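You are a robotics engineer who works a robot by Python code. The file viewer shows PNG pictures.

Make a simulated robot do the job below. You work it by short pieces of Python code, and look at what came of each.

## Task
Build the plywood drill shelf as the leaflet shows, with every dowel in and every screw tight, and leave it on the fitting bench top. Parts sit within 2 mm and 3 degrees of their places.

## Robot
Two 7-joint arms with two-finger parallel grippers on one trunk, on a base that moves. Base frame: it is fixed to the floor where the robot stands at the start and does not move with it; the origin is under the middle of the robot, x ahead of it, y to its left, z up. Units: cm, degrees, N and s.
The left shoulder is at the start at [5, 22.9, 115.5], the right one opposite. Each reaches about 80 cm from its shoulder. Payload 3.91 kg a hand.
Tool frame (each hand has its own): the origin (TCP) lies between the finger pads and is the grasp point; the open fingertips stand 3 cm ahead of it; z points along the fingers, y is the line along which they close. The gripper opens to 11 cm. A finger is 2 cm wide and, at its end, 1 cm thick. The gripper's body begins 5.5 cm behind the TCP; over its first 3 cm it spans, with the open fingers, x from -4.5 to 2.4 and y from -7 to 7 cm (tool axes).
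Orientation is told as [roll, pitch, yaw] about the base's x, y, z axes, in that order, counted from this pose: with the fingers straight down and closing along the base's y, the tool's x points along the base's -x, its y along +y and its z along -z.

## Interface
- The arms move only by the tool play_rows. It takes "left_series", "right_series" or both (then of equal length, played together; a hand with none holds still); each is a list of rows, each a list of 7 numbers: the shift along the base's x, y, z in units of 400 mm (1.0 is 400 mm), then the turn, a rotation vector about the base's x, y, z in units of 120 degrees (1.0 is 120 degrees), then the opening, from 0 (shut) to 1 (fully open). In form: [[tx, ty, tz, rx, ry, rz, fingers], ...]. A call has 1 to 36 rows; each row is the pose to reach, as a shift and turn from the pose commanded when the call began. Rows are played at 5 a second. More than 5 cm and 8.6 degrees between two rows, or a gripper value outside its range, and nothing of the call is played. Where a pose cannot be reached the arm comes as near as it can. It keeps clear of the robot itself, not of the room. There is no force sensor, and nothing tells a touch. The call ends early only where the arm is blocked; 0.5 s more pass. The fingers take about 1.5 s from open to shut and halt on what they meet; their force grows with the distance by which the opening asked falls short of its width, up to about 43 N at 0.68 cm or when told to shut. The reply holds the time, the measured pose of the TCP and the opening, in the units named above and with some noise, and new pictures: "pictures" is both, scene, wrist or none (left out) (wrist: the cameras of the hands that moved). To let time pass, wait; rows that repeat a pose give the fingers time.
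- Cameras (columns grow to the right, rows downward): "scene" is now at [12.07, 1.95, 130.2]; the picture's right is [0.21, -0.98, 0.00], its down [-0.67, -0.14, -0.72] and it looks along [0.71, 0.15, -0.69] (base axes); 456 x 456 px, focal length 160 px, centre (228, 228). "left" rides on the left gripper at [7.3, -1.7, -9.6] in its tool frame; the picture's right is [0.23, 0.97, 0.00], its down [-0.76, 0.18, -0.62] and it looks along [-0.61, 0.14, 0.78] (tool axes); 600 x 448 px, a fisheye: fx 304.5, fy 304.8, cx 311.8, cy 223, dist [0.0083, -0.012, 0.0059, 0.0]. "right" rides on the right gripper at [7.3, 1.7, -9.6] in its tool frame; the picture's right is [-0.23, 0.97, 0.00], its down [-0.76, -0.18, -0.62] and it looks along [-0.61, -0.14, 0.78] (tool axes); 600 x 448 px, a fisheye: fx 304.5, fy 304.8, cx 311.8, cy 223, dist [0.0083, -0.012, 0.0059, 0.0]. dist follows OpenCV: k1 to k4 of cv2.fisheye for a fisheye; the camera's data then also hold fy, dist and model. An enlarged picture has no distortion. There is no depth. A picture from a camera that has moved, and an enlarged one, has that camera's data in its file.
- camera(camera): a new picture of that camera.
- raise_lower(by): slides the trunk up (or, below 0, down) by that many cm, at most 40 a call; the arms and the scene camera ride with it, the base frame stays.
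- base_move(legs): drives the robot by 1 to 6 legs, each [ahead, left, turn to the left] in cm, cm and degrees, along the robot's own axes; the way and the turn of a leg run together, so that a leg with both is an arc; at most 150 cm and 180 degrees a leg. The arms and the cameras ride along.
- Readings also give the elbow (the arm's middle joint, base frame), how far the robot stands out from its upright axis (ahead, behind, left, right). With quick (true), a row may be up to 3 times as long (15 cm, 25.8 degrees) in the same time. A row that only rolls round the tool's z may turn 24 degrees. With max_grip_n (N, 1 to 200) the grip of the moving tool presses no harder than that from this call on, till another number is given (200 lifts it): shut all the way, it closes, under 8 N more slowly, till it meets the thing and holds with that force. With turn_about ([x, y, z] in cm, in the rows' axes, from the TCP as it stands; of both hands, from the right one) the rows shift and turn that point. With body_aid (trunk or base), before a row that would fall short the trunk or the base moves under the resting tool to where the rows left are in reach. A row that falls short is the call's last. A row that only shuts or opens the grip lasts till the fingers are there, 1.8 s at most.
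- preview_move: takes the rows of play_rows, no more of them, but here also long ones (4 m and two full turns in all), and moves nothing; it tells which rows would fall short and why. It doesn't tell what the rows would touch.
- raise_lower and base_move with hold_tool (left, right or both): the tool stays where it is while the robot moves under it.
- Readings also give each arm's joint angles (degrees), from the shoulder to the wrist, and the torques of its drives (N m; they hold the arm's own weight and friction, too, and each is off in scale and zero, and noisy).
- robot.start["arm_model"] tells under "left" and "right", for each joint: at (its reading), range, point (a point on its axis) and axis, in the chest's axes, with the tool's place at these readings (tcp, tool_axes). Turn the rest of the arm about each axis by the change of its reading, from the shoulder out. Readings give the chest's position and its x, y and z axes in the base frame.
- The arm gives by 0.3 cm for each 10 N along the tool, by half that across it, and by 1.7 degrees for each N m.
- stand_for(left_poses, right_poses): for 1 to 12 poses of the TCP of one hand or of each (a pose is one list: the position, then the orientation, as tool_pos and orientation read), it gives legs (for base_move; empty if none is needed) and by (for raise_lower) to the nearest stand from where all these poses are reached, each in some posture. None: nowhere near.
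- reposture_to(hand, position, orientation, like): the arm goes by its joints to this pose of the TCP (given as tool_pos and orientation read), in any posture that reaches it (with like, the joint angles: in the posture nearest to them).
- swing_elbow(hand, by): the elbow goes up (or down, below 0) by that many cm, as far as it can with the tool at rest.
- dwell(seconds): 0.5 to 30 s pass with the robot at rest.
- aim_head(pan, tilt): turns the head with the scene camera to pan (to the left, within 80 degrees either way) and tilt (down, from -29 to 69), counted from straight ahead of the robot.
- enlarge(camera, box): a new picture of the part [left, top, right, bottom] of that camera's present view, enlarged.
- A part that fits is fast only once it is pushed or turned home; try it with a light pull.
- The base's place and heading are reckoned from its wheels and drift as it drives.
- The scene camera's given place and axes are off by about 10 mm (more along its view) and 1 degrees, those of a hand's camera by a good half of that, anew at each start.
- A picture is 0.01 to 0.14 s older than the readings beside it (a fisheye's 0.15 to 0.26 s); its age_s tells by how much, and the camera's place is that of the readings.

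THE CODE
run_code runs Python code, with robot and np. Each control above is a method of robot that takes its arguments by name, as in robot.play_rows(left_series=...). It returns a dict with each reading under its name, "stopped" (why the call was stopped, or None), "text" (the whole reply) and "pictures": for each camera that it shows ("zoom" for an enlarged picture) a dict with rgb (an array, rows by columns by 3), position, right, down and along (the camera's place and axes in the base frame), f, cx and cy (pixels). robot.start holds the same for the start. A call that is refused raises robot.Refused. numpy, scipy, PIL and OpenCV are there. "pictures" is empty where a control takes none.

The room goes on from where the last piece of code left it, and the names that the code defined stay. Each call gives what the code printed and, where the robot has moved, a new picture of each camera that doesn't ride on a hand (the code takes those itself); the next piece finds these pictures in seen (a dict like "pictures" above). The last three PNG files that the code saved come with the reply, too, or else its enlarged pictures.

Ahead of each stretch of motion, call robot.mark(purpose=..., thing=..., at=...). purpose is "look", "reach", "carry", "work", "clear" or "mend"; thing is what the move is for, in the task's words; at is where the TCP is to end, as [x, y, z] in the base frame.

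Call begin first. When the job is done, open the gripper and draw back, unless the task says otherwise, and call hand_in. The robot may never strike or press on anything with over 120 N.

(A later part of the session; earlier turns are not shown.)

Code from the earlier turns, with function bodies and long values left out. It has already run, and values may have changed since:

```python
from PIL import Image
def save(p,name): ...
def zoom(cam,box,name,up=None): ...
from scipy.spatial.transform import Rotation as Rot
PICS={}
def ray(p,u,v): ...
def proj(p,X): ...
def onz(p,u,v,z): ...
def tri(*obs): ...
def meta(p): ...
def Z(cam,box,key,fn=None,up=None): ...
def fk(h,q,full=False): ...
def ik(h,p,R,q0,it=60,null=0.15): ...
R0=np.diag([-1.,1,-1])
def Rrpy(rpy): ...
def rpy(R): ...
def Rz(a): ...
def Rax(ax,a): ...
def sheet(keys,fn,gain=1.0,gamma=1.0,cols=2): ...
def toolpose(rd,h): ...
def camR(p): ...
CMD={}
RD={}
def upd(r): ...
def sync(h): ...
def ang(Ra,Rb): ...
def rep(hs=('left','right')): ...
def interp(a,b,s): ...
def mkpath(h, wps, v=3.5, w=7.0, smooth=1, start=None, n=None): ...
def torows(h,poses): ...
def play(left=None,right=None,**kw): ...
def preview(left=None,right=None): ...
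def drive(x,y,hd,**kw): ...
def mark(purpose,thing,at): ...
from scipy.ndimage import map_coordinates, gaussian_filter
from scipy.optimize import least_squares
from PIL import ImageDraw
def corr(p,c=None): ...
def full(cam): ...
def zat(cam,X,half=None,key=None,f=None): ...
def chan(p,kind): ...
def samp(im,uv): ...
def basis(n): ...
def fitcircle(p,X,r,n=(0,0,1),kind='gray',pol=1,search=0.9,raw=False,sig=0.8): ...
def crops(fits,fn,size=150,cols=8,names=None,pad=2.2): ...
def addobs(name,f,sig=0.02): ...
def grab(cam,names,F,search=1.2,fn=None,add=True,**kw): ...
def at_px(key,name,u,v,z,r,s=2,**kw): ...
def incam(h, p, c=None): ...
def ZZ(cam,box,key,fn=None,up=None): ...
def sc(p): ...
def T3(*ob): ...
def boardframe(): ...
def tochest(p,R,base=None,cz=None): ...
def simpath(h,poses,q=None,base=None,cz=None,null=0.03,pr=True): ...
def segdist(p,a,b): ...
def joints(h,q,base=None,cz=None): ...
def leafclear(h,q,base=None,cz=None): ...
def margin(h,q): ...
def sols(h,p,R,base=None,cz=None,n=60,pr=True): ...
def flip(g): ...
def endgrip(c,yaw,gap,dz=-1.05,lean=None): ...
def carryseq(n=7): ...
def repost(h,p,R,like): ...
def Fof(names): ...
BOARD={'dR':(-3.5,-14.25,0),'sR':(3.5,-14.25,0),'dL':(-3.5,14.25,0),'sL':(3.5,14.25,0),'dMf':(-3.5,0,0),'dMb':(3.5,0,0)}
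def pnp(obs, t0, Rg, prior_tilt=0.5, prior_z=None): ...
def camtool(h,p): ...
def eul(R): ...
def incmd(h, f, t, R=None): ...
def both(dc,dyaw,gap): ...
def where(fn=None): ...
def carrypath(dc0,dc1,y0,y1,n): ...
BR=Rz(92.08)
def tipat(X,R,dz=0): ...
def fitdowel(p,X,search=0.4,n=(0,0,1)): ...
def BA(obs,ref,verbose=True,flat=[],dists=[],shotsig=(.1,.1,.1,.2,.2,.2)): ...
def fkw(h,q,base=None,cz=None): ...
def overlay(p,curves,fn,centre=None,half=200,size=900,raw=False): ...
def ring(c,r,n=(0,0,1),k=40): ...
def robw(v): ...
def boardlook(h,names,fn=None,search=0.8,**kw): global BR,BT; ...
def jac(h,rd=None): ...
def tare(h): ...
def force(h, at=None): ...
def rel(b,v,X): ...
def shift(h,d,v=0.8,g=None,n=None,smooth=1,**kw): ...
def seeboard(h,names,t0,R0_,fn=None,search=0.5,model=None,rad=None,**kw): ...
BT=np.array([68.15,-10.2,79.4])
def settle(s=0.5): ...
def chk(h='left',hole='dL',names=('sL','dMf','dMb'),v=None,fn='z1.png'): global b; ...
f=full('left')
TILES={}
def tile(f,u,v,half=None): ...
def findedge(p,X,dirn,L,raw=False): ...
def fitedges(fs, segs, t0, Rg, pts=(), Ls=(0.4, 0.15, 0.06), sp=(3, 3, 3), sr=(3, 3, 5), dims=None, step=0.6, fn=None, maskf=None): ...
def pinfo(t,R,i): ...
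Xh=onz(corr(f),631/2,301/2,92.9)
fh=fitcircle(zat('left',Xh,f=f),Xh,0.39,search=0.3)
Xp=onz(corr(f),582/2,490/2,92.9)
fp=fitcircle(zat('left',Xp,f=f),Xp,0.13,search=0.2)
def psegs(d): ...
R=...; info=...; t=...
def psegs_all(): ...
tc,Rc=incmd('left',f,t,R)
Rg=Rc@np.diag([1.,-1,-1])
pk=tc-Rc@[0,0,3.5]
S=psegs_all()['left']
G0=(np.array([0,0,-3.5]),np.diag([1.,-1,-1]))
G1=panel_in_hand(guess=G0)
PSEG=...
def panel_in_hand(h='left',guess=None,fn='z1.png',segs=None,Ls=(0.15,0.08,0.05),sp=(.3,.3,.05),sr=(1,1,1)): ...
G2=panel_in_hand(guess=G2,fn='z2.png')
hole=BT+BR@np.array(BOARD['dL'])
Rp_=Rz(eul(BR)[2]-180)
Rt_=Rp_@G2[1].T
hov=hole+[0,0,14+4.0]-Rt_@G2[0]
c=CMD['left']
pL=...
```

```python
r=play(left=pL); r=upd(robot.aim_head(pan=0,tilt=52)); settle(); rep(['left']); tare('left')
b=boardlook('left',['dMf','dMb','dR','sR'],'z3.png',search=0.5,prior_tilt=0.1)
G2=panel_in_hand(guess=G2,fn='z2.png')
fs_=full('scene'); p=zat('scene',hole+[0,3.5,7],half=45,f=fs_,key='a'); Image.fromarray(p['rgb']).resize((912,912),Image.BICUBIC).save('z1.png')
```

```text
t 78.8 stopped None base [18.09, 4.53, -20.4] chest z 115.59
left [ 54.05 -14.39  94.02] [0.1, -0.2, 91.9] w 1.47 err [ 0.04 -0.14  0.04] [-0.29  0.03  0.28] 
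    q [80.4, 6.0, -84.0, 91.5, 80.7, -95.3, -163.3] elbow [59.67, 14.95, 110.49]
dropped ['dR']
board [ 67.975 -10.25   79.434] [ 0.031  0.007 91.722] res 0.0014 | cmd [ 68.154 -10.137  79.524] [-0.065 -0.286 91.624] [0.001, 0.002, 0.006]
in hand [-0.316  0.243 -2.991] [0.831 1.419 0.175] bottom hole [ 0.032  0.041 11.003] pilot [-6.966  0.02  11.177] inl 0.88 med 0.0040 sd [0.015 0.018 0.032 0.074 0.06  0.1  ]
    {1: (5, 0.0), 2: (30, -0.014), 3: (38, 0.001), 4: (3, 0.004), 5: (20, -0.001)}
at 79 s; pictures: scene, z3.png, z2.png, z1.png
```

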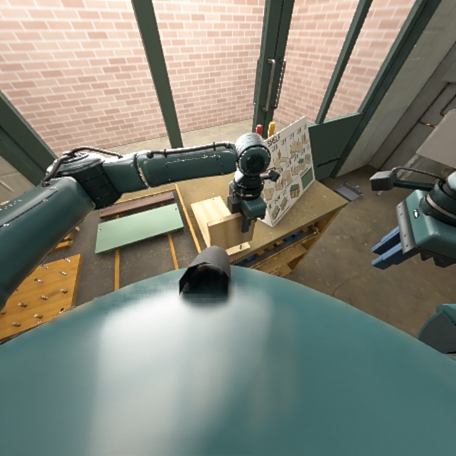

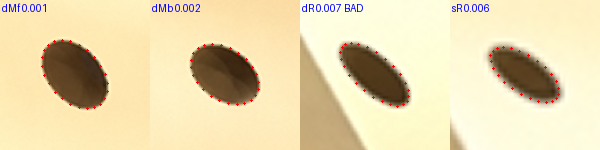

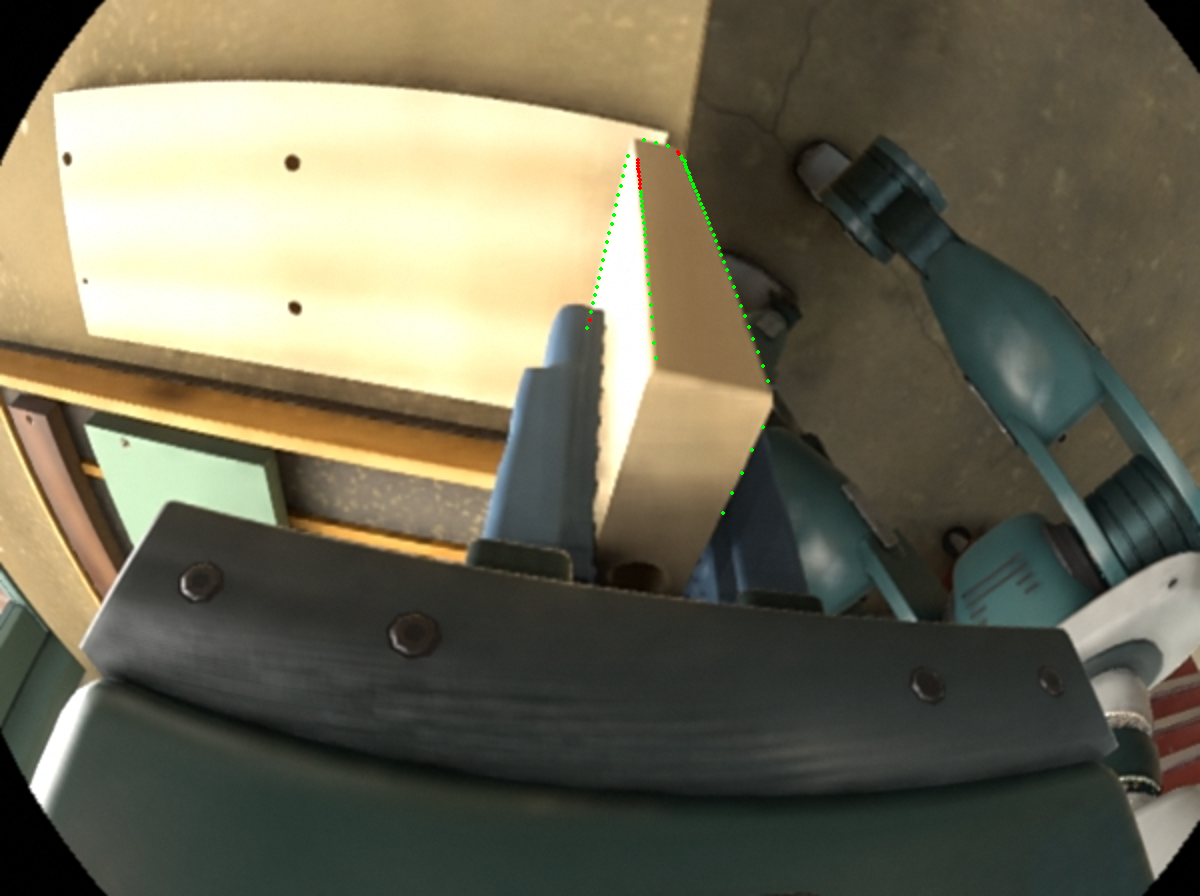

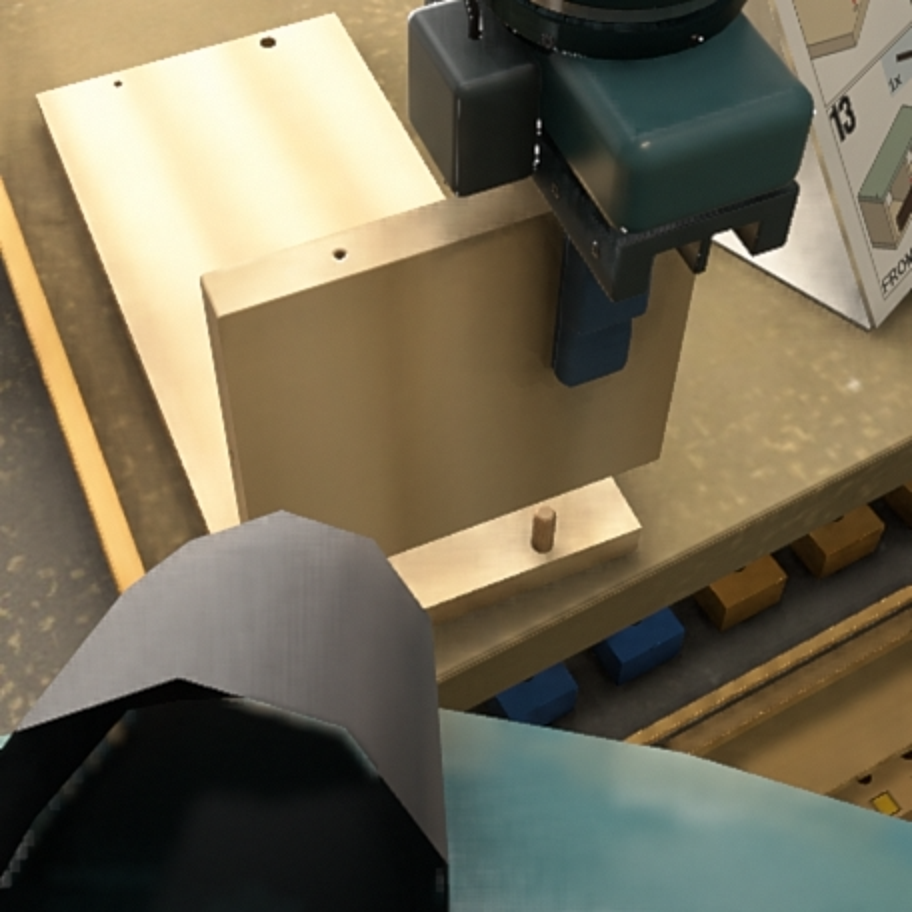

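```python
ks=[k for k in TILES if k[0]=='left']; print(ks)
old=[k for k in ks if k[1]==70.9]; ims=[]
for k in old:
    k2=(k[0],RD['time'])+k[2:]
    if k2 in TILES: ims.append((TILES[k]['rgb'],TILES[k2]['rgb']))
print(len(ims))
out=np.vstack([np.hstack(i) for i in ims[:2]]); Image.fromarray(out).save('z1.png')
if len(ims)>2: Image.fromarray(np.vstack([np.hstack(i) for i in ims[2:4]])).save('z2.png')
```

```text
[('left', 66.3, 284, 71, 55), ('left', 66.3, 284, 142, 55), ('left', 66.3, 284, 213, 55), ('left', 66.3, 284, 284, 55), ('left', 66.3, 355, 71, 55), ('left', 66.3, 355, 142, 55), ('left', 66.3, 355, 213, 55), ('left', 69.0, 284, 213, 55), ('left', 69.0, 284, 284, 55), ('left', 69.0, 355, 213, 55), ('left', 69.0, 355, 284, 55), ('left', 69.0, 355, 142, 55), ('left', 69.0, 284, 142, 55), ('left', 69.0, 284, 71, 55), ('left', 69.0, 355, 71, 55), ('left', 70.9, 284, 213, 55), ('left', 70.9, 284, 284, 55), ('left', 70.9, 355, 213, 55), ('left', 70.9, 355, 284, 55), ('left', 70.9, 355, 142, 55), ('left', 70.9, 284, 142, 55), ('left', 70.9, 284, 71, 55), ('left', 70.9, 355, 71, 55), ('left', 78.8, 284, 213, 55), ('left', 78.8, 284, 284, 55), ('left', 78.8, 355, 213, 55), ('left', 78.8, 355, 284, 55), ('left', 78.8, 355, 142, 55), ('left', 78.8, 284, 142, 55), ('left', 78.8, 284, 71, 55), ('left', 78.8, 355, 71, 55)]
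8
at 79 s; pictures: z1.png, z2.png
```

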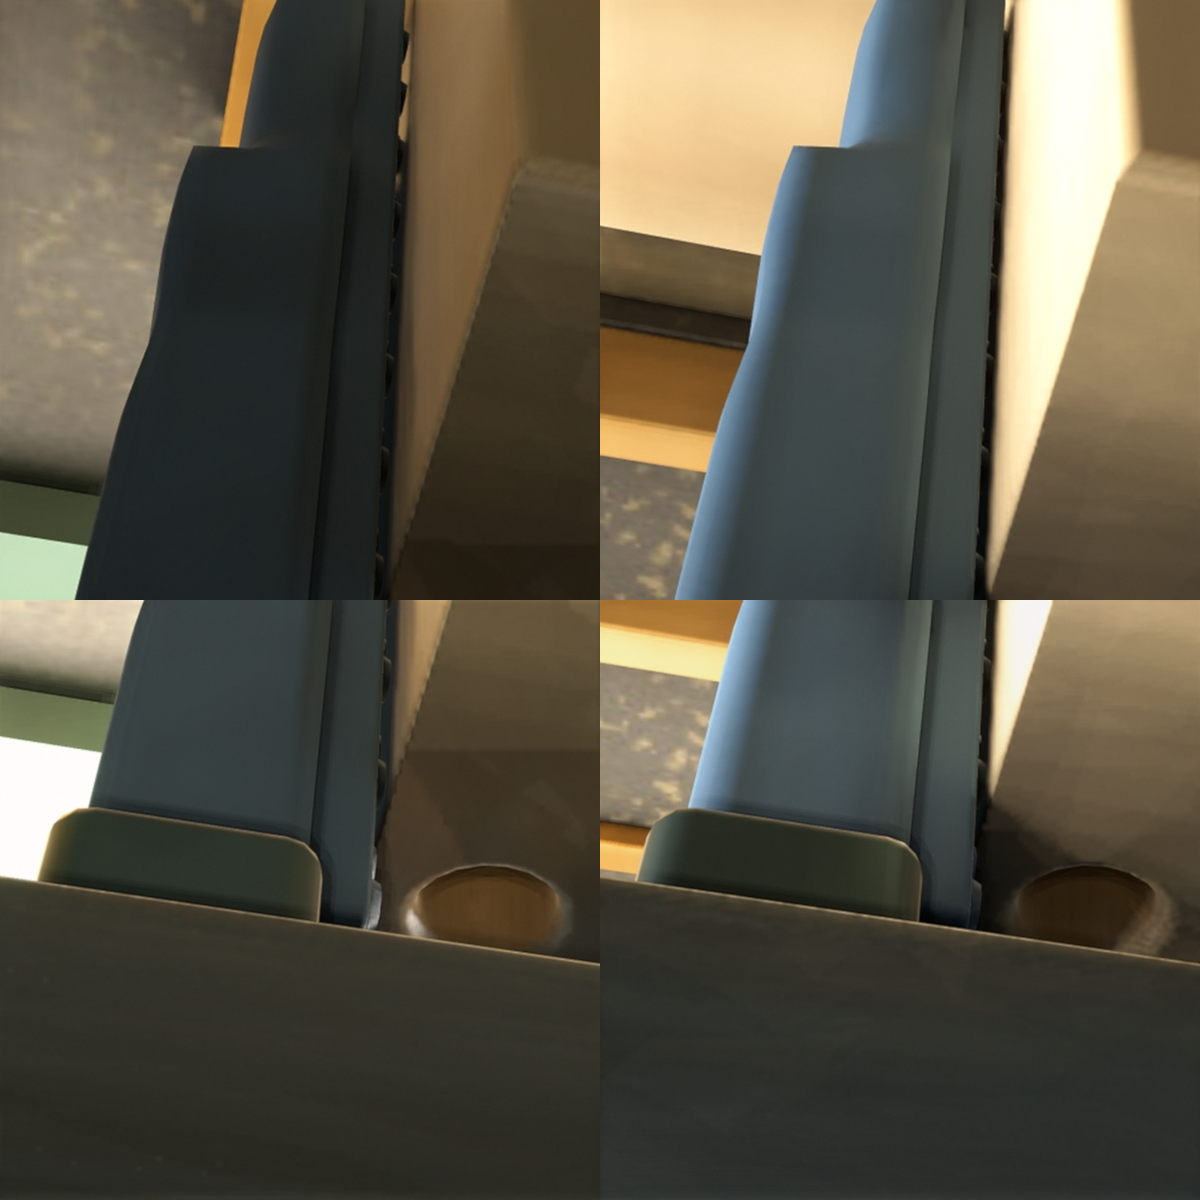

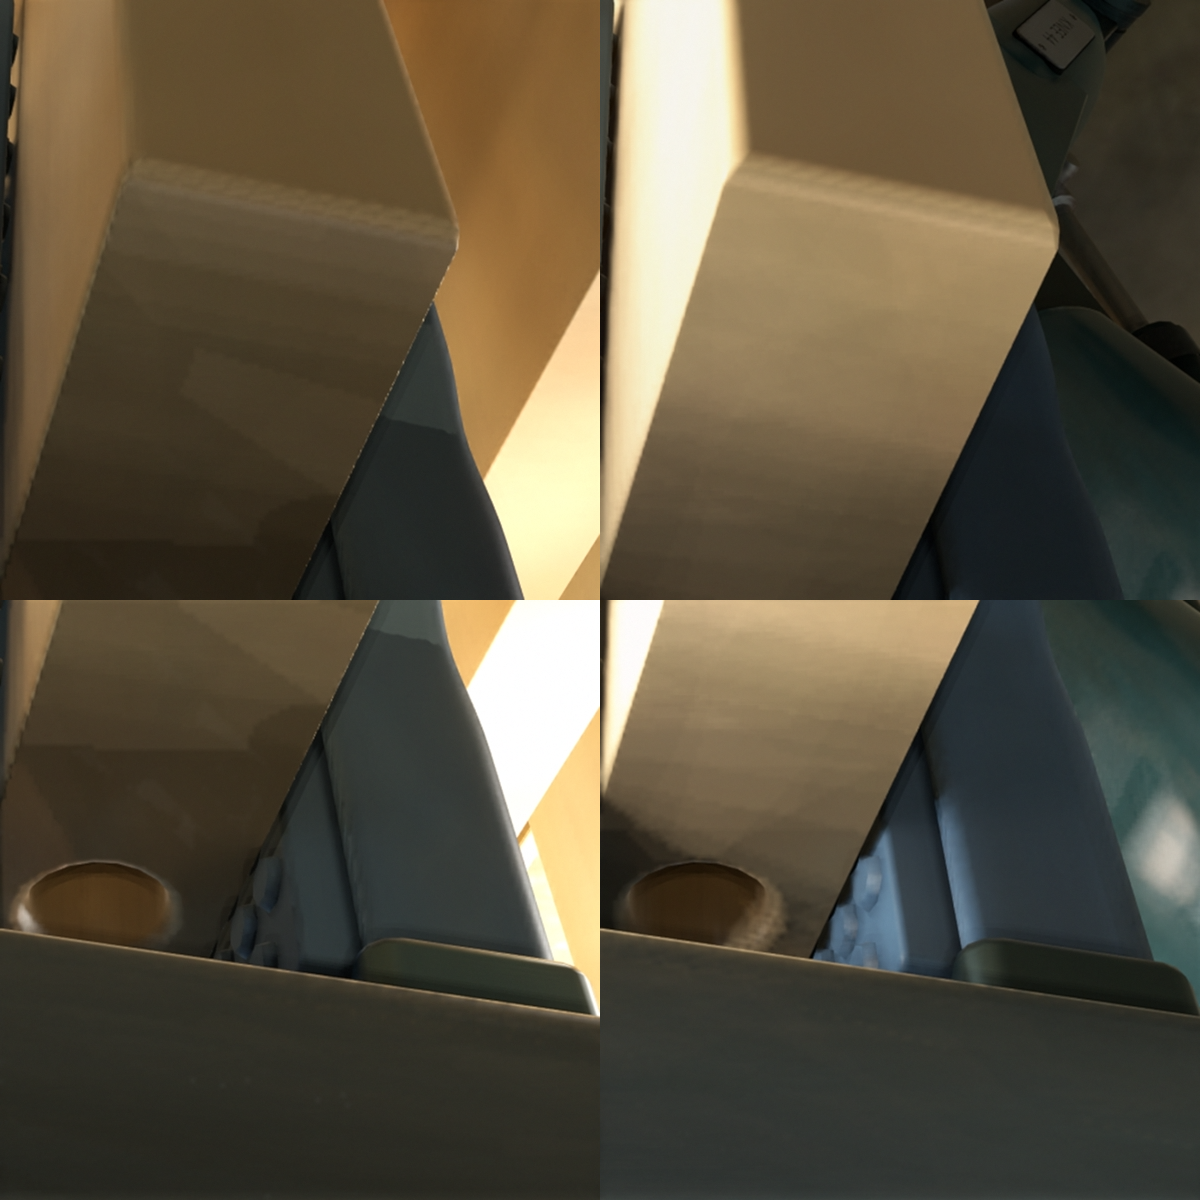

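```python
G2=(np.array([-0.011,0.02,-3.543]),Rot.from_euler('xyz',[0.06,0.486,-0.137],degrees=True).as_matrix()@np.diag([1.,-1,-1]))
T,Rt=b['T'],b['Rt']; tp=T+Rt@G2[0]; Rp=Rt@G2[1]
def relpanel(b,G,hole='dL'):
    T,Rt=b['T'],b['Rt']; Rp=b['R'].T@Rt@G[1]; bh=rel(b,G[0]+G[1]@[0,0,-14],BOARD[hole]); return bh,eul(Rp@Rz(180))
print('hand camera: bottom hole, turn',*relpanel(b,G2))
def sseg(d):
    H=d[0]; y=-0.75
    return {'scene':[((-10.3,-y,0),(-3,-y,0)),((-10.5,-y,-.3),(-10.5,-y,-7)),((3.5,y,-6),(3.5,y,-H+.3)),((3.3,y,-H),(-5,y,-H)),((-10.5,-.6,0),(-10.5,.6,0))]}
print((Rp@[0,1,0]))
xp=fitcircle(zat('scene',tp+Rp@[-7,0,0],f=fs_),tp+Rp@[-7,0,0],0.14,search=0.5)
ts,Rs,i=fitedges([fs_],sseg,tp,Rp,pts=[(xp['p'],xp['uv'],(-7,0,0),0.015)],dims=[14],Ls=(0.5,0.25,0.15),sp=(1,1,1),sr=(.1,.1,.3),step=0.4); pinfo(ts,Rs,i); print('from hand',tp,eul(Rp))
bs={'scene':[((-6.8,15,0),(2,15,0)),((-7,14.8,0),(-7,12.3,0)),((7,-14.5,0),(7,9,0)),((-6.8,-15,0),(6.8,-15,0)),((-7,-14.5,0),(-7,-3,0))]}
xd=[fitcircle(zat('scene',BT+BR@np.array(BOARD[k]),f=fs_),BT+BR@np.array(BOARD[k]),0.38,search=0.5) for k in('dR',)]
tb,Rb,i=fitedges([fs_],bs,b['t'],b['R'],Ls=(0.5,0.25,0.15),sp=(1,1,1),sr=(.1,.1,.3),step=0.5,fn='z1.png'); pinfo(tb,Rb,i); print('from hand',b['t'],eul(b['R']))
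print('scene: bottom hole',Rb.T@(ts+Rs@[0,0,-14]-tb)-BOARD['dL'])
p=PICS['a']
X=tb+Rb@np.array(BOARD['dL'])
overlay(zat('scene',X+[0,0,2],f=fs_),[(ring(X,.4,k=16),'red'),(ring(X+[0,0,2],.29,k=16),'lime'),(np.linspace(ts+Rs@[3.5,-.75,-14],ts+Rs@[-5,-.75,-14],30),'blue'),(np.linspace(ts+Rs@[3.5,-.75,-14],ts+Rs@[3.5,-.75,-8],15),'blue')],'z1.png',half=110)
```

```text
hand camera: bottom hole, turn [-0.21   0.013  4.031] [0.066 0.285 0.139]
[ 0.999  0.032 -0.002]
[ 54.334 -14.43   97.252] [ -0.085  -0.219 -88.381] n 76 inl 0.92 med 0.0036 sd [0.032 0.01  0.046 0.083 0.095 0.138 0.041] dims [14.11] 
    {0: (18, -0.003), 1: (16, 0.002), 2: (19, -0.0), 3: (20, -0.002), 4: (3, 0.0)}
from hand [ 53.854 -14.314  97.472] [ -0.097  -0.293 -88.139]
[ 68.027 -10.126  79.612] [ 0.287  0.027 91.762] n 118 inl 1.00 med 0.0036 sd [0.02  0.006 0.028 0.066 0.05  0.025] dims [] 
    {0: (16, -0.001), 1: (5, 0.004), 2: (47, -0.001), 3: (27, 0.001), 4: (23, 0.002)}
from hand [ 67.975 -10.25   79.434] [ 0.031  0.007 91.722]
scene: bottom hole [-0.436 -0.393  3.569]
at 79 s; pictures: z1.png
```

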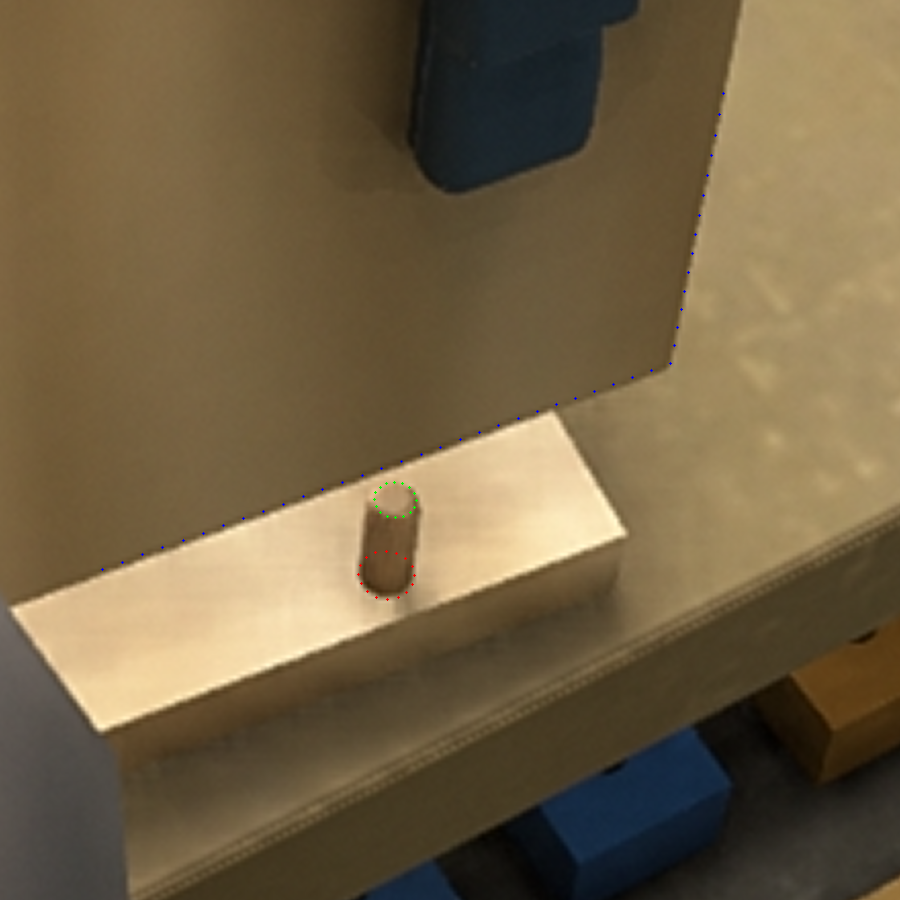

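```python
e,_=relpanel(b,G2); e=e+[-0.02,-0.02,0]
mark('work','side panel',CMD['left'][0]-[0,0,4])
r=shift('left',b['R']@([0,0,2.3]-e),v=0.6); settle(); tare('left')
BE={'left':[((7,-14.5,0),(7,6,0)),((-6.8,-15,0),(6.8,-15,0)),((-7,-14.5,0),(-7,13,0))]}
def boardlook2(h,names,segs,fn=None,search=0.3):
    global BT,BR
    t,R,e,fits,f=seeboard(h,names,BT,BR,None,search=search,prior_tilt=0.1)
    t2,R2,i=fitedges([f],segs,t,R,pts=[(x['p'],x['uv'],BOARD[x['name']],0.002+x['res']) for x in fits],Ls=(0.12,),sr=(.1,.1,2),step=1.0,fn=fn)
    T,Rt=camtool(h,f); print('holes',t,eul(R),'with edges',t2,eul(R2),i['per'].values()); BT,BR=t2,Rz(eul(R2)[2]); tc,Rc=incmd(h,f,t2,R2)
    return dict(t=t2,R=R2,tc=tc,Rc=Rc,T=T,Rt=Rt,f=f,fits=fits,t0=t,R0=R)
b=boardlook2('left',['dMf','dMb','dR','sR'],BE); print(*relpanel(b,G2)); print(*relpanel(dict(b,t=b['t0'],R=b['R0']),G2))
def sceneview(X,fn,half=20):
    f=full('scene'); u,v=proj(corr(f),X)[0]; return ZZ('scene',[u-half,v-half,u+half,v+half],'sv',fn,2)
sceneview(hole+[0,1,1],'z1.png')
```

```text
dropped ['dR', 'sR']
holes [ 68.043 -10.236  79.504] [ 0.    -0.    91.693] with edges [ 68.041 -10.237  79.508] [-0.04  -0.127 91.765] dict_values([(20, -0.005), (13, 0.003), (27, -0.001)])
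[0.036 0.056 2.313] [-0.103 -0.035  0.124]
[0.011 0.055 2.299] [-0.143 -0.162  0.197]
at 80 s; pictures: scene, z1.png
```

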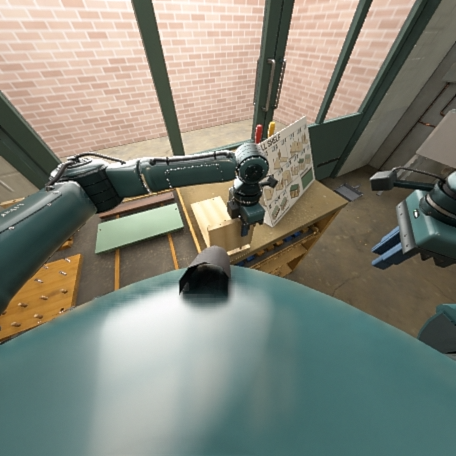

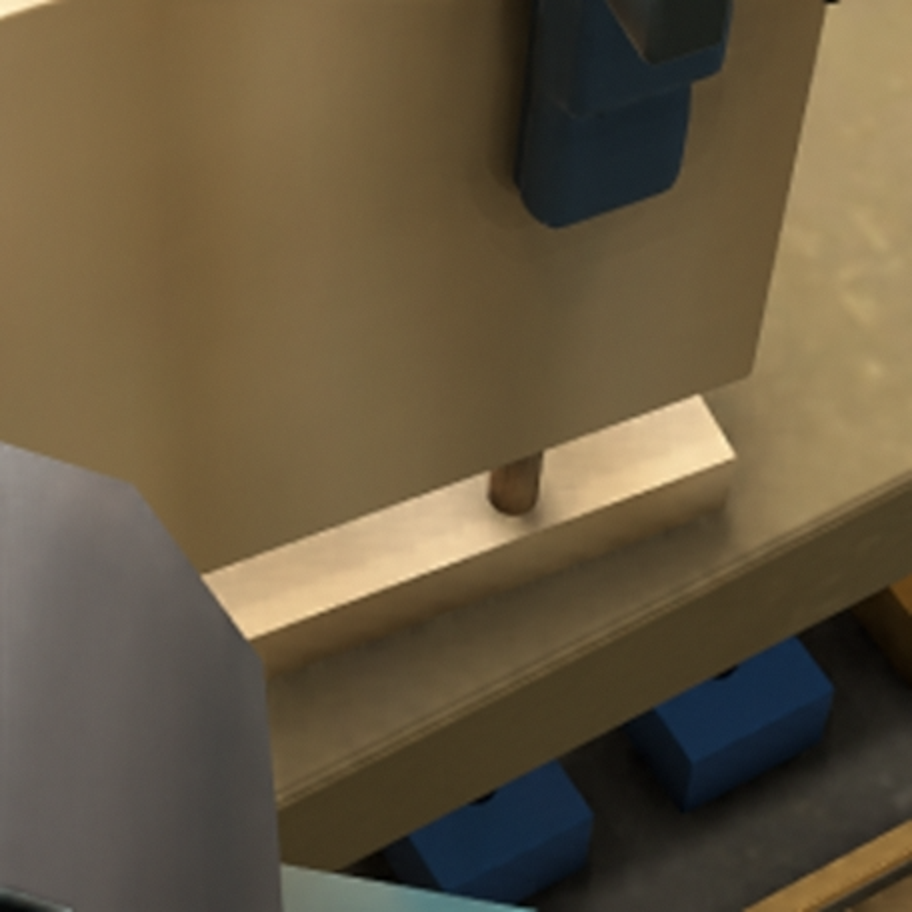

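```python
e,_=relpanel(b,G2)
r=shift('left',b['R']@([0.01,0.01,1.4]-e),v=0.25,smooth=0); settle()
b=boardlook2('left',['dMf','dMb'],BE); print(*relpanel(b,G2),'force',b['R'].T@force('left',at=[0,0,10])); rep(['left'])
```

```text
holes [ 68.037 -10.194  79.433] [-0.     0.    91.747] with edges [ 68.026 -10.202  79.452] [ 0.076 -0.006 91.733] dict_values([(20, -0.004), (13, 0.004), (27, -0.001)])
[ 0.029 -0.013  1.544] [-0.086  0.029  0.169] force [-0.581  0.233 -4.964]
t 82.0 stopped None base [18.09, 4.53, -20.4] chest z 115.59
left [ 53.96 -14.17  91.47] [0.0, -0.5, 91.8] w 1.47 err [-0.09 -0.13  0.14] [ 0.02 -0.06  0.17] 
    q [78.1, 6.2, -86.0, 91.1, 78.4, -93.4, -163.6] elbow [59.64, 15.11, 109.42]
at 82 s; pictures: scene, 403_zoom.png, 404_zoom.png, 405_zoom.png
```

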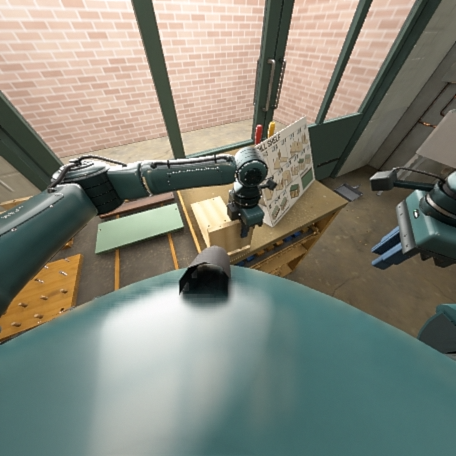

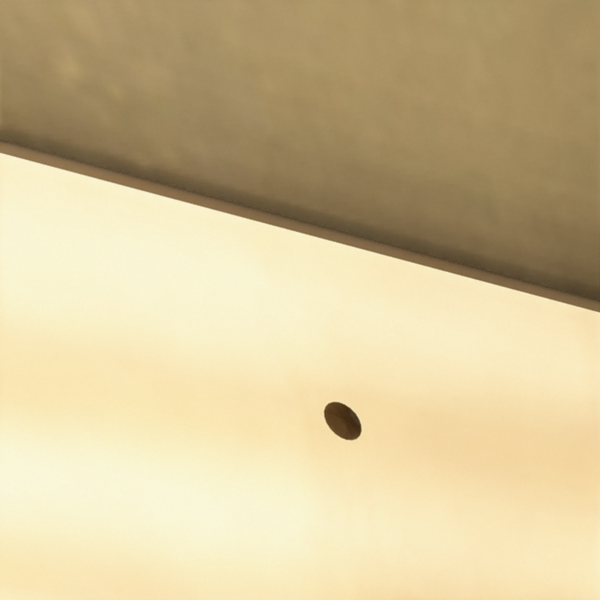

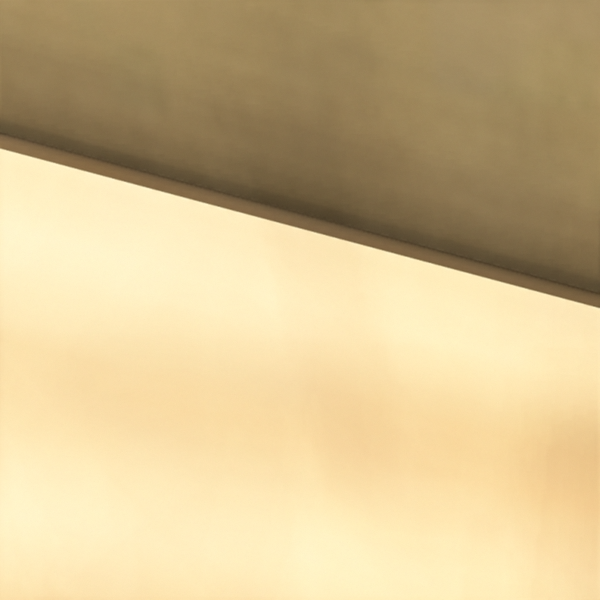

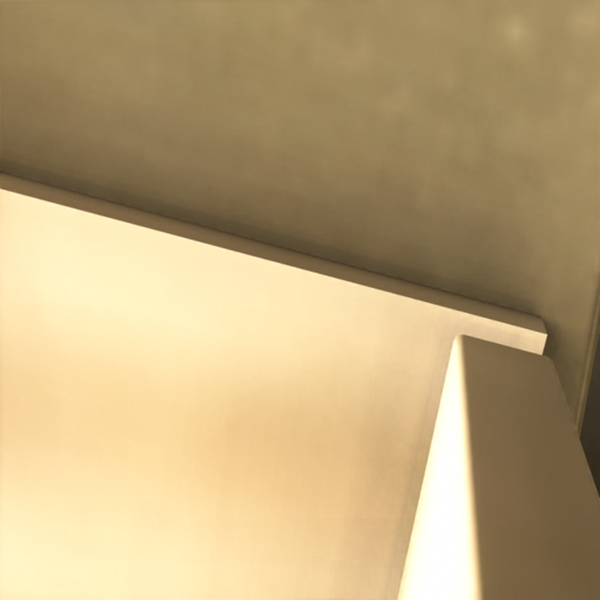

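```python
c=CMD['left']
r=play(left=mkpath('left',[(c[0]+[0,0,-1.6],Rz(-0.1)@c[1],None,0.35)],smooth=0)); settle()
b=boardlook2('left',['dMf','dMb'],BE); print(*relpanel(b,G2),'force',b['R'].T@force('left',at=[0,0,10])); rep(['left'])
_=panel_in_hand(guess=G2,fn=None,segs=[PSEG[1],PSEG[3],PSEG[4]],Ls=(0.1,0.05),sp=(.05,.03,.3),sr=(.05,.3,.05))
sceneview(hole+[0,1,1],'z1.png')
```

```text
holes [ 68.042 -10.24   79.375] [ 0.     0.    91.687] with edges [ 68.033 -10.248  79.39 ] [ 0.1    0.01  91.674] dict_values([(20, -0.004), (11, 0.004), (27, 0.001)])
[ 0.024 -0.019  0.77 ] [-0.13   0.069  0.136] force [ -3.591  -0.136 -23.593]
t 83.8 stopped None base [18.09, 4.53, -20.4] chest z 115.59
left [ 53.97 -14.05  90.73] [-0.1, -0.4, 91.8] w 1.47 err [-0.08 -0.01  1.  ] [-0.08 -0.16  0.27] 
    q [77.3, 6.1, -86.5, 90.6, 77.6, -92.7, -164.0] elbow [59.63, 15.02, 108.77]
in hand [-0.014  0.031 -3.516] [ 0.145  0.481 -0.135] bottom hole [ 0.104 -0.004 10.484] pilot [-6.896  0.012 10.542] inl 1.00 med 0.0007 sd [0.014 0.016 0.034 0.044 0.049 0.05 ]
    {0: (5, 0.0), 1: (38, 0.0), 2: (3, 0.0)}
at 84 s; pictures: scene, z1.png
```

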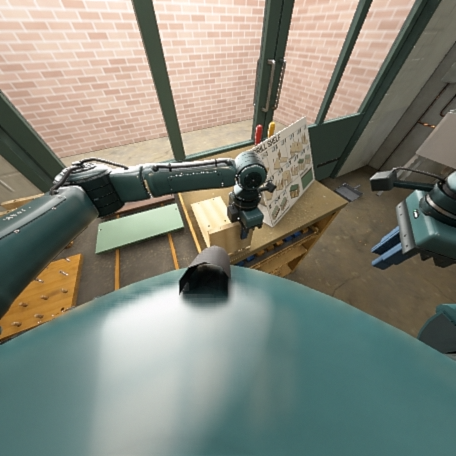

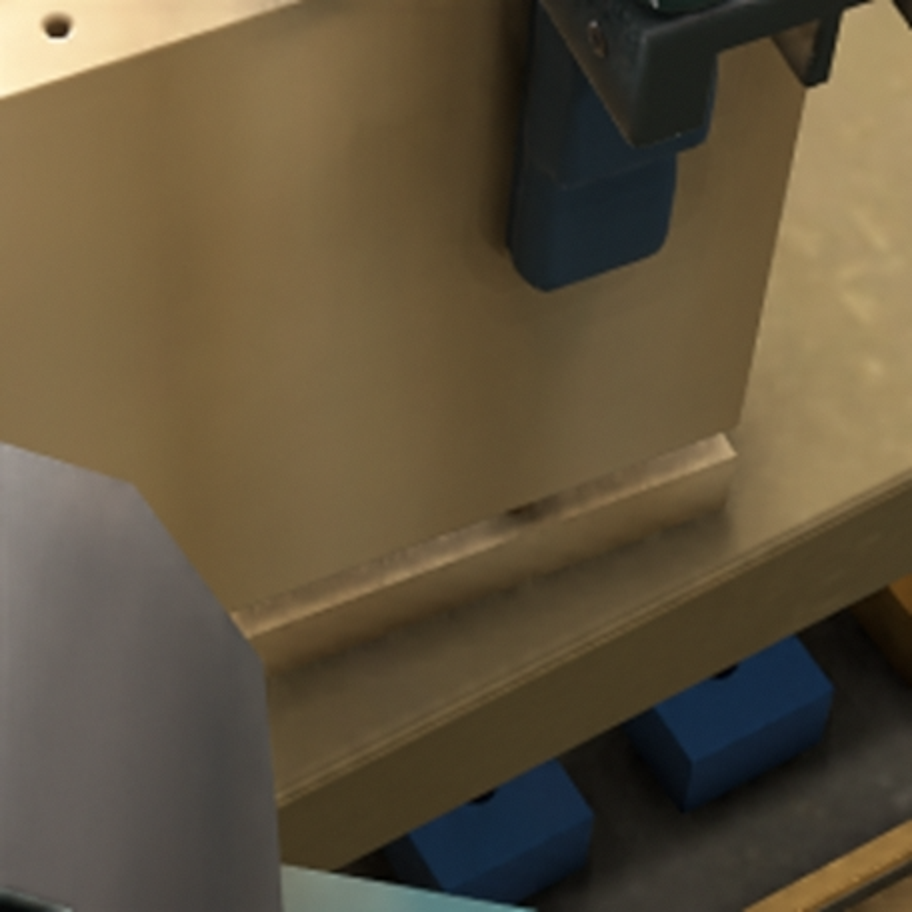

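```python
r=shift('left',[0,0,-1.3],v=0.3,smooth=0); settle()
b=boardlook2('left',['dMf','dMb'],BE)
Gs=panel_in_hand(guess=G2,fn=None,segs=[PSEG[1],PSEG[3]],Ls=(0.2,0.05),sp=(.02,.02,.6),sr=(.02,.05,.02))
print(*relpanel(b,G2),'force',b['R'].T@force('left',at=[0,0,10])); rep(['left'])
sceneview(hole+[0,1,1],'z1.png')
```

```text
holes [ 68.146 -10.199  79.386] [-0.     0.    91.785] with edges [ 68.13  -10.214  79.411] [-0.033 -0.012 91.785] dict_values([(20, -0.006), (8, 0.003), (26, 0.003)])
in hand [-0.012  0.019 -3.677] [ 0.458  0.497 -0.134] bottom hole [ 0.11  -0.093 10.322] pilot [-6.89  -0.077 10.383] inl 0.98 med 0.0008 sd [0.013 0.016 0.03  0.02  0.042 0.02 ]
    {0: (5, 0.0), 1: (38, 0.0)}
[-0.095 -0.018  0.102] [-0.133  0.469  0.07 ] force [ -3.551  -0.705 -33.933]
t 85.7 stopped None base [18.09, 4.53, -20.4] chest z 115.68
left [ 53.96 -14.11  90.13] [-0.2, -0.1, 91.7] w 1.47 err [-0.09 -0.07  1.7 ] [-0.38 -0.27  0.17] 
    q [76.6, 6.2, -86.9, 90.3, 76.8, -91.8, -164.3] elbow [59.45, 15.25, 108.49]
at 86 s; pictures: scene, z1.png
```

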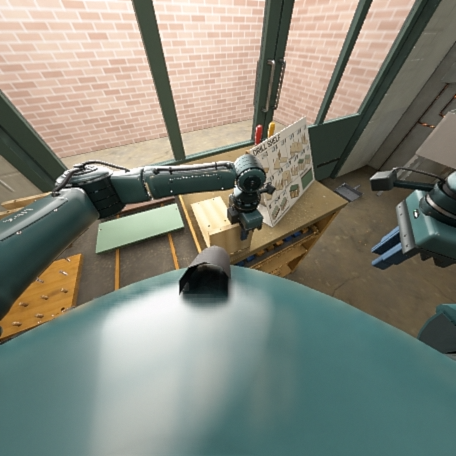

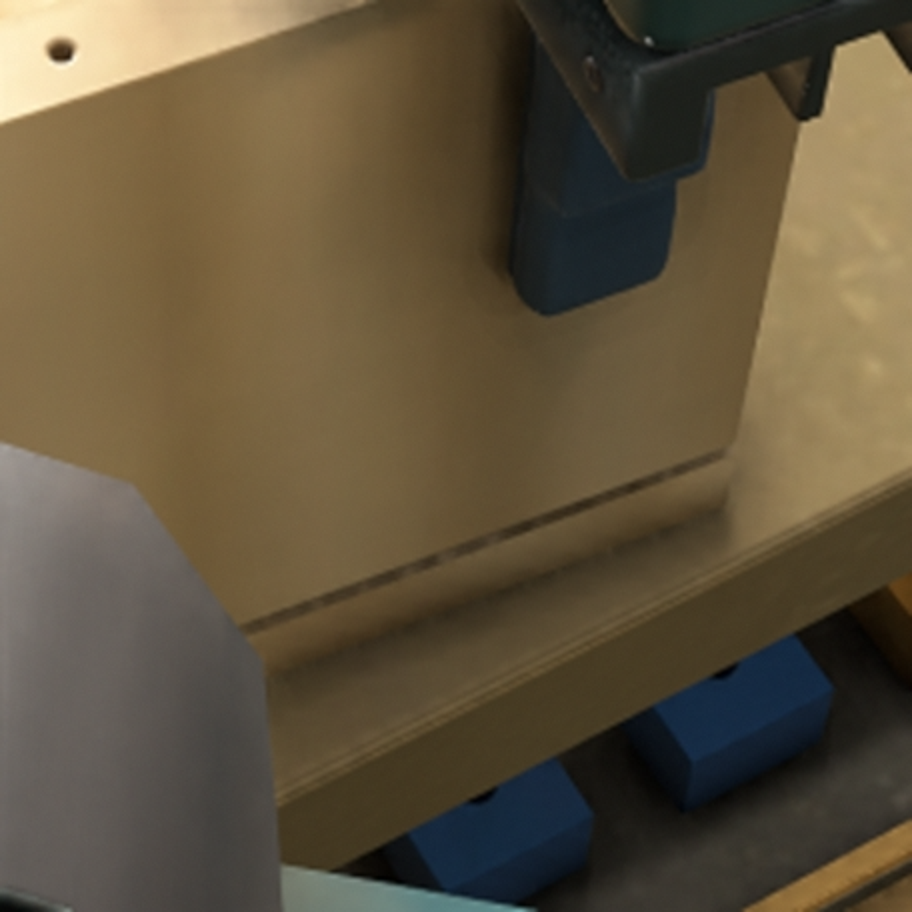

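```python
r=shift('left',[0,0,-0.8],v=0.25,smooth=0); settle()
b=boardlook2('left',['dMf','dMb'],BE)
Gs=panel_in_hand(guess=Gs,fn=None,segs=[PSEG[1],PSEG[3],PSEG[4]],Ls=(0.3,0.05),sp=(.05,.02,.6),sr=(.3,.3,.02))
print(*relpanel(b,G2),'force',b['R'].T@force('left',at=[0,0,10])); rep(['left'])
sceneview(hole+[0,1,1],'z1.png')
```

```text
holes [ 67.964 -10.17   79.332] [-0.    -0.    91.773] with edges [ 67.951 -10.181  79.351] [ 0.007 -0.009 91.764] dict_values([(20, -0.005), (6, 0.005), (25, 0.001)])
in hand [-0.007 -0.041 -4.376] [ 0.713  0.663 -0.131] bottom hole [ 0.154 -0.215  9.622] pilot [-6.845 -0.199  9.703] inl 0.93 med 0.0013 sd [0.016 0.019 0.034 0.069 0.067 0.02 ]
    {0: (5, 0.0), 1: (38, 0.001), 2: (3, -0.0)}
[-0.214 -0.017 -0.629] [-0.064  0.735 -0.05 ] force [ -2.256  -1.024 -35.19 ]
t 87.3 stopped None base [18.09, 4.53, -20.4] chest z 115.68
left [ 53.92 -14.2   89.35] [0.0, 0.1, 91.7] w 1.48 err [-0.13 -0.16  1.72] [-0.58 -0.08  0.17] 
    q [75.9, 6.3, -87.4, 90.1, 76.1, -90.8, -164.7] elbow [59.05, 15.43, 108.3]
at 87 s; pictures: scene, z1.png
```

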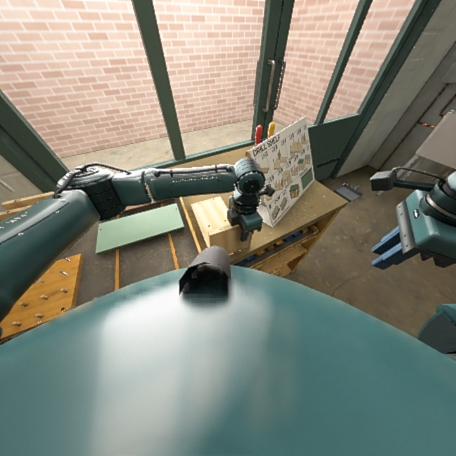

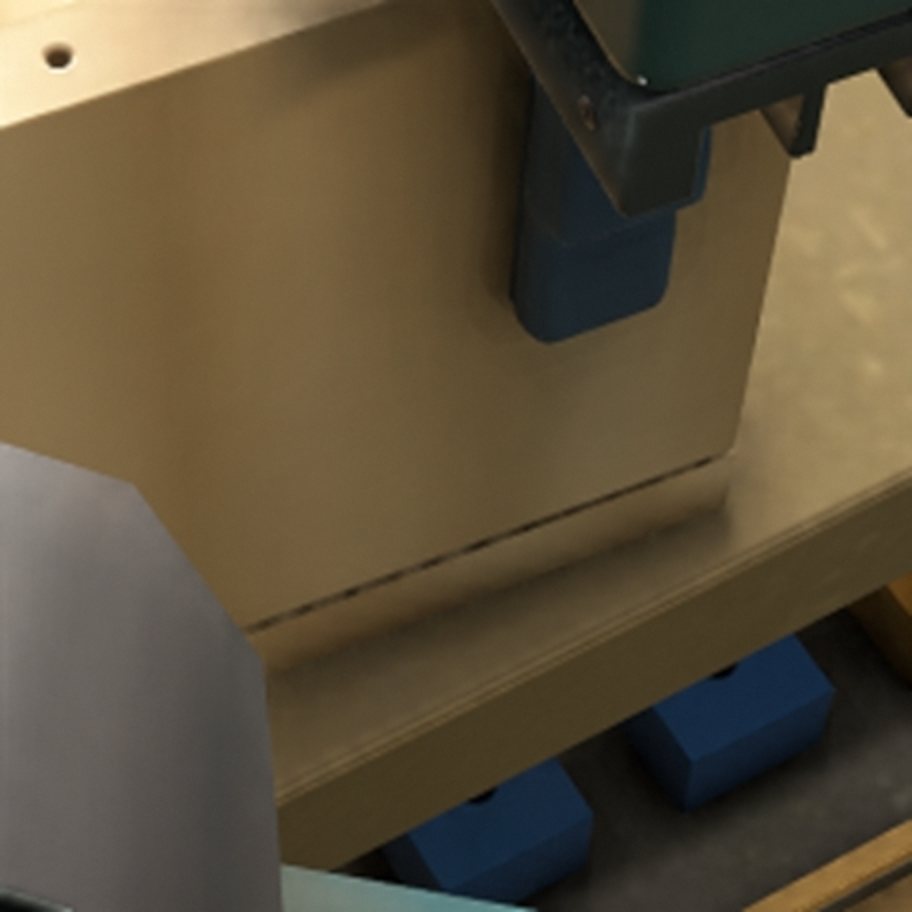

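```python
r=shift('left',[0,0,-1.7],v=0.35,smooth=0); settle()
b=boardlook2('left',['dMf','dMb'],BE)
print(*relpanel(b,G2),'force',b['R'].T@force('left',at=[0,0,10])); rep(['left'])
sceneview(hole+[0,1,1],'z1.png')
```

```text
holes [ 68.145 -10.241  79.439] [ 0.    -0.    91.714] with edges [ 68.135 -10.25   79.452] [-0.13  -0.053 91.757] dict_values([(20, -0.005), (2, 0.007), (24, 0.002)])
[-0.261 -0.006 -1.901] [-0.078  0.646 -0.021] force [ -2.849   0.178 -41.23 ]
t 89.0 stopped None base [18.09, 4.53, -20.4] chest z 115.68
left [ 54.04 -14.26  88.  ] [0.0, 0.0, 91.7] w 1.48 err [-0.01 -0.22  2.07] [-0.48 -0.08  0.17] 
    q [74.7, 6.0, -88.3, 89.1, 74.9, -89.8, -165.2] elbow [59.18, 15.36, 107.47]
at 89 s; pictures: scene, z1.png
```

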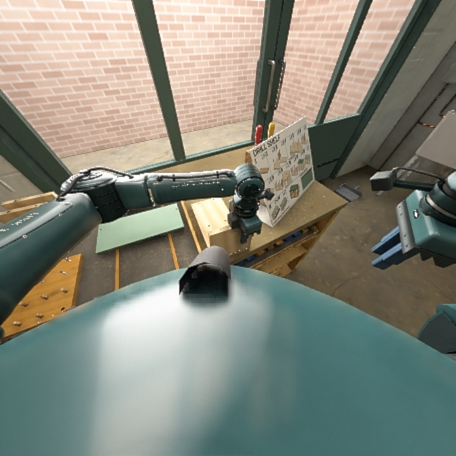

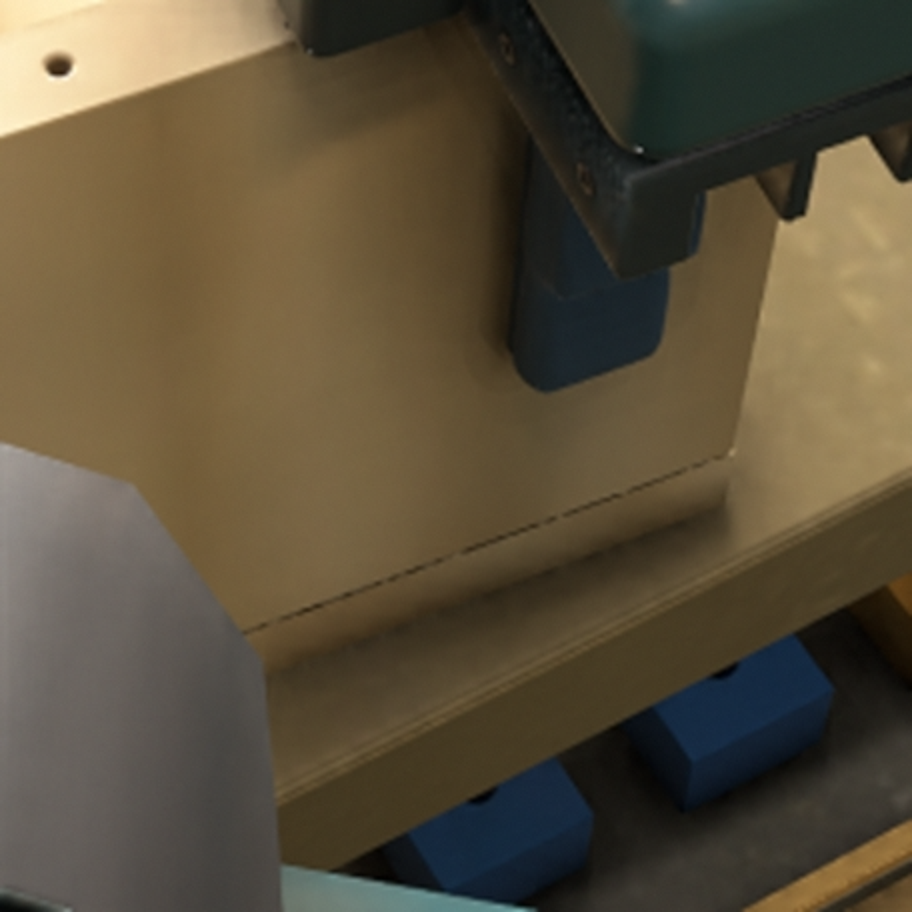

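```python
old=PICS['sv']
r=shift('left',[0,0,-0.45],v=0.2,smooth=0); settle()
b=boardlook2('left',['dMf','dMb'],{'left':[BE['left'][0],BE['left'][2]]})
print(*relpanel(b,G2),'force',b['R'].T@force('left',at=[0,0,10])); rep(['left'])
new=sceneview(hole+[0,1,1],'z1.png')
for p in(old,new):
    X=onz(corr(p),30,32,93.4); x=fitcircle(p,X,0.14,search=0.3); print(x['uv'],p['cx'],p['cy'])
```

```text
holes [ 68.138 -10.239  79.441] [-0.     0.    91.737] with edges [ 68.128 -10.248  79.457] [-0.166 -0.015 91.743] dict_values([(20, -0.002), (24, 0.002)])
[-0.26  -0.016 -1.937] [-0.059  0.673  0.029] force [ -3.151   0.166 -51.197]
t 90.3 stopped None base [18.09, 4.53, -20.4] chest z 115.69
left [ 54.04 -14.25  87.97] [0.0, 0.1, 91.7] w 1.48 err [-0.01 -0.21  2.49] [-0.58 -0.08  0.17] 
    q [74.7, 6.1, -88.3, 89.1, 74.8, -89.7, -165.2] elbow [59.14, 15.45, 107.66]
[29.45  32.999] 114.0 11.4
[28.876 33.849] 114.0 11.4
at 90 s; pictures: scene, z1.png
```

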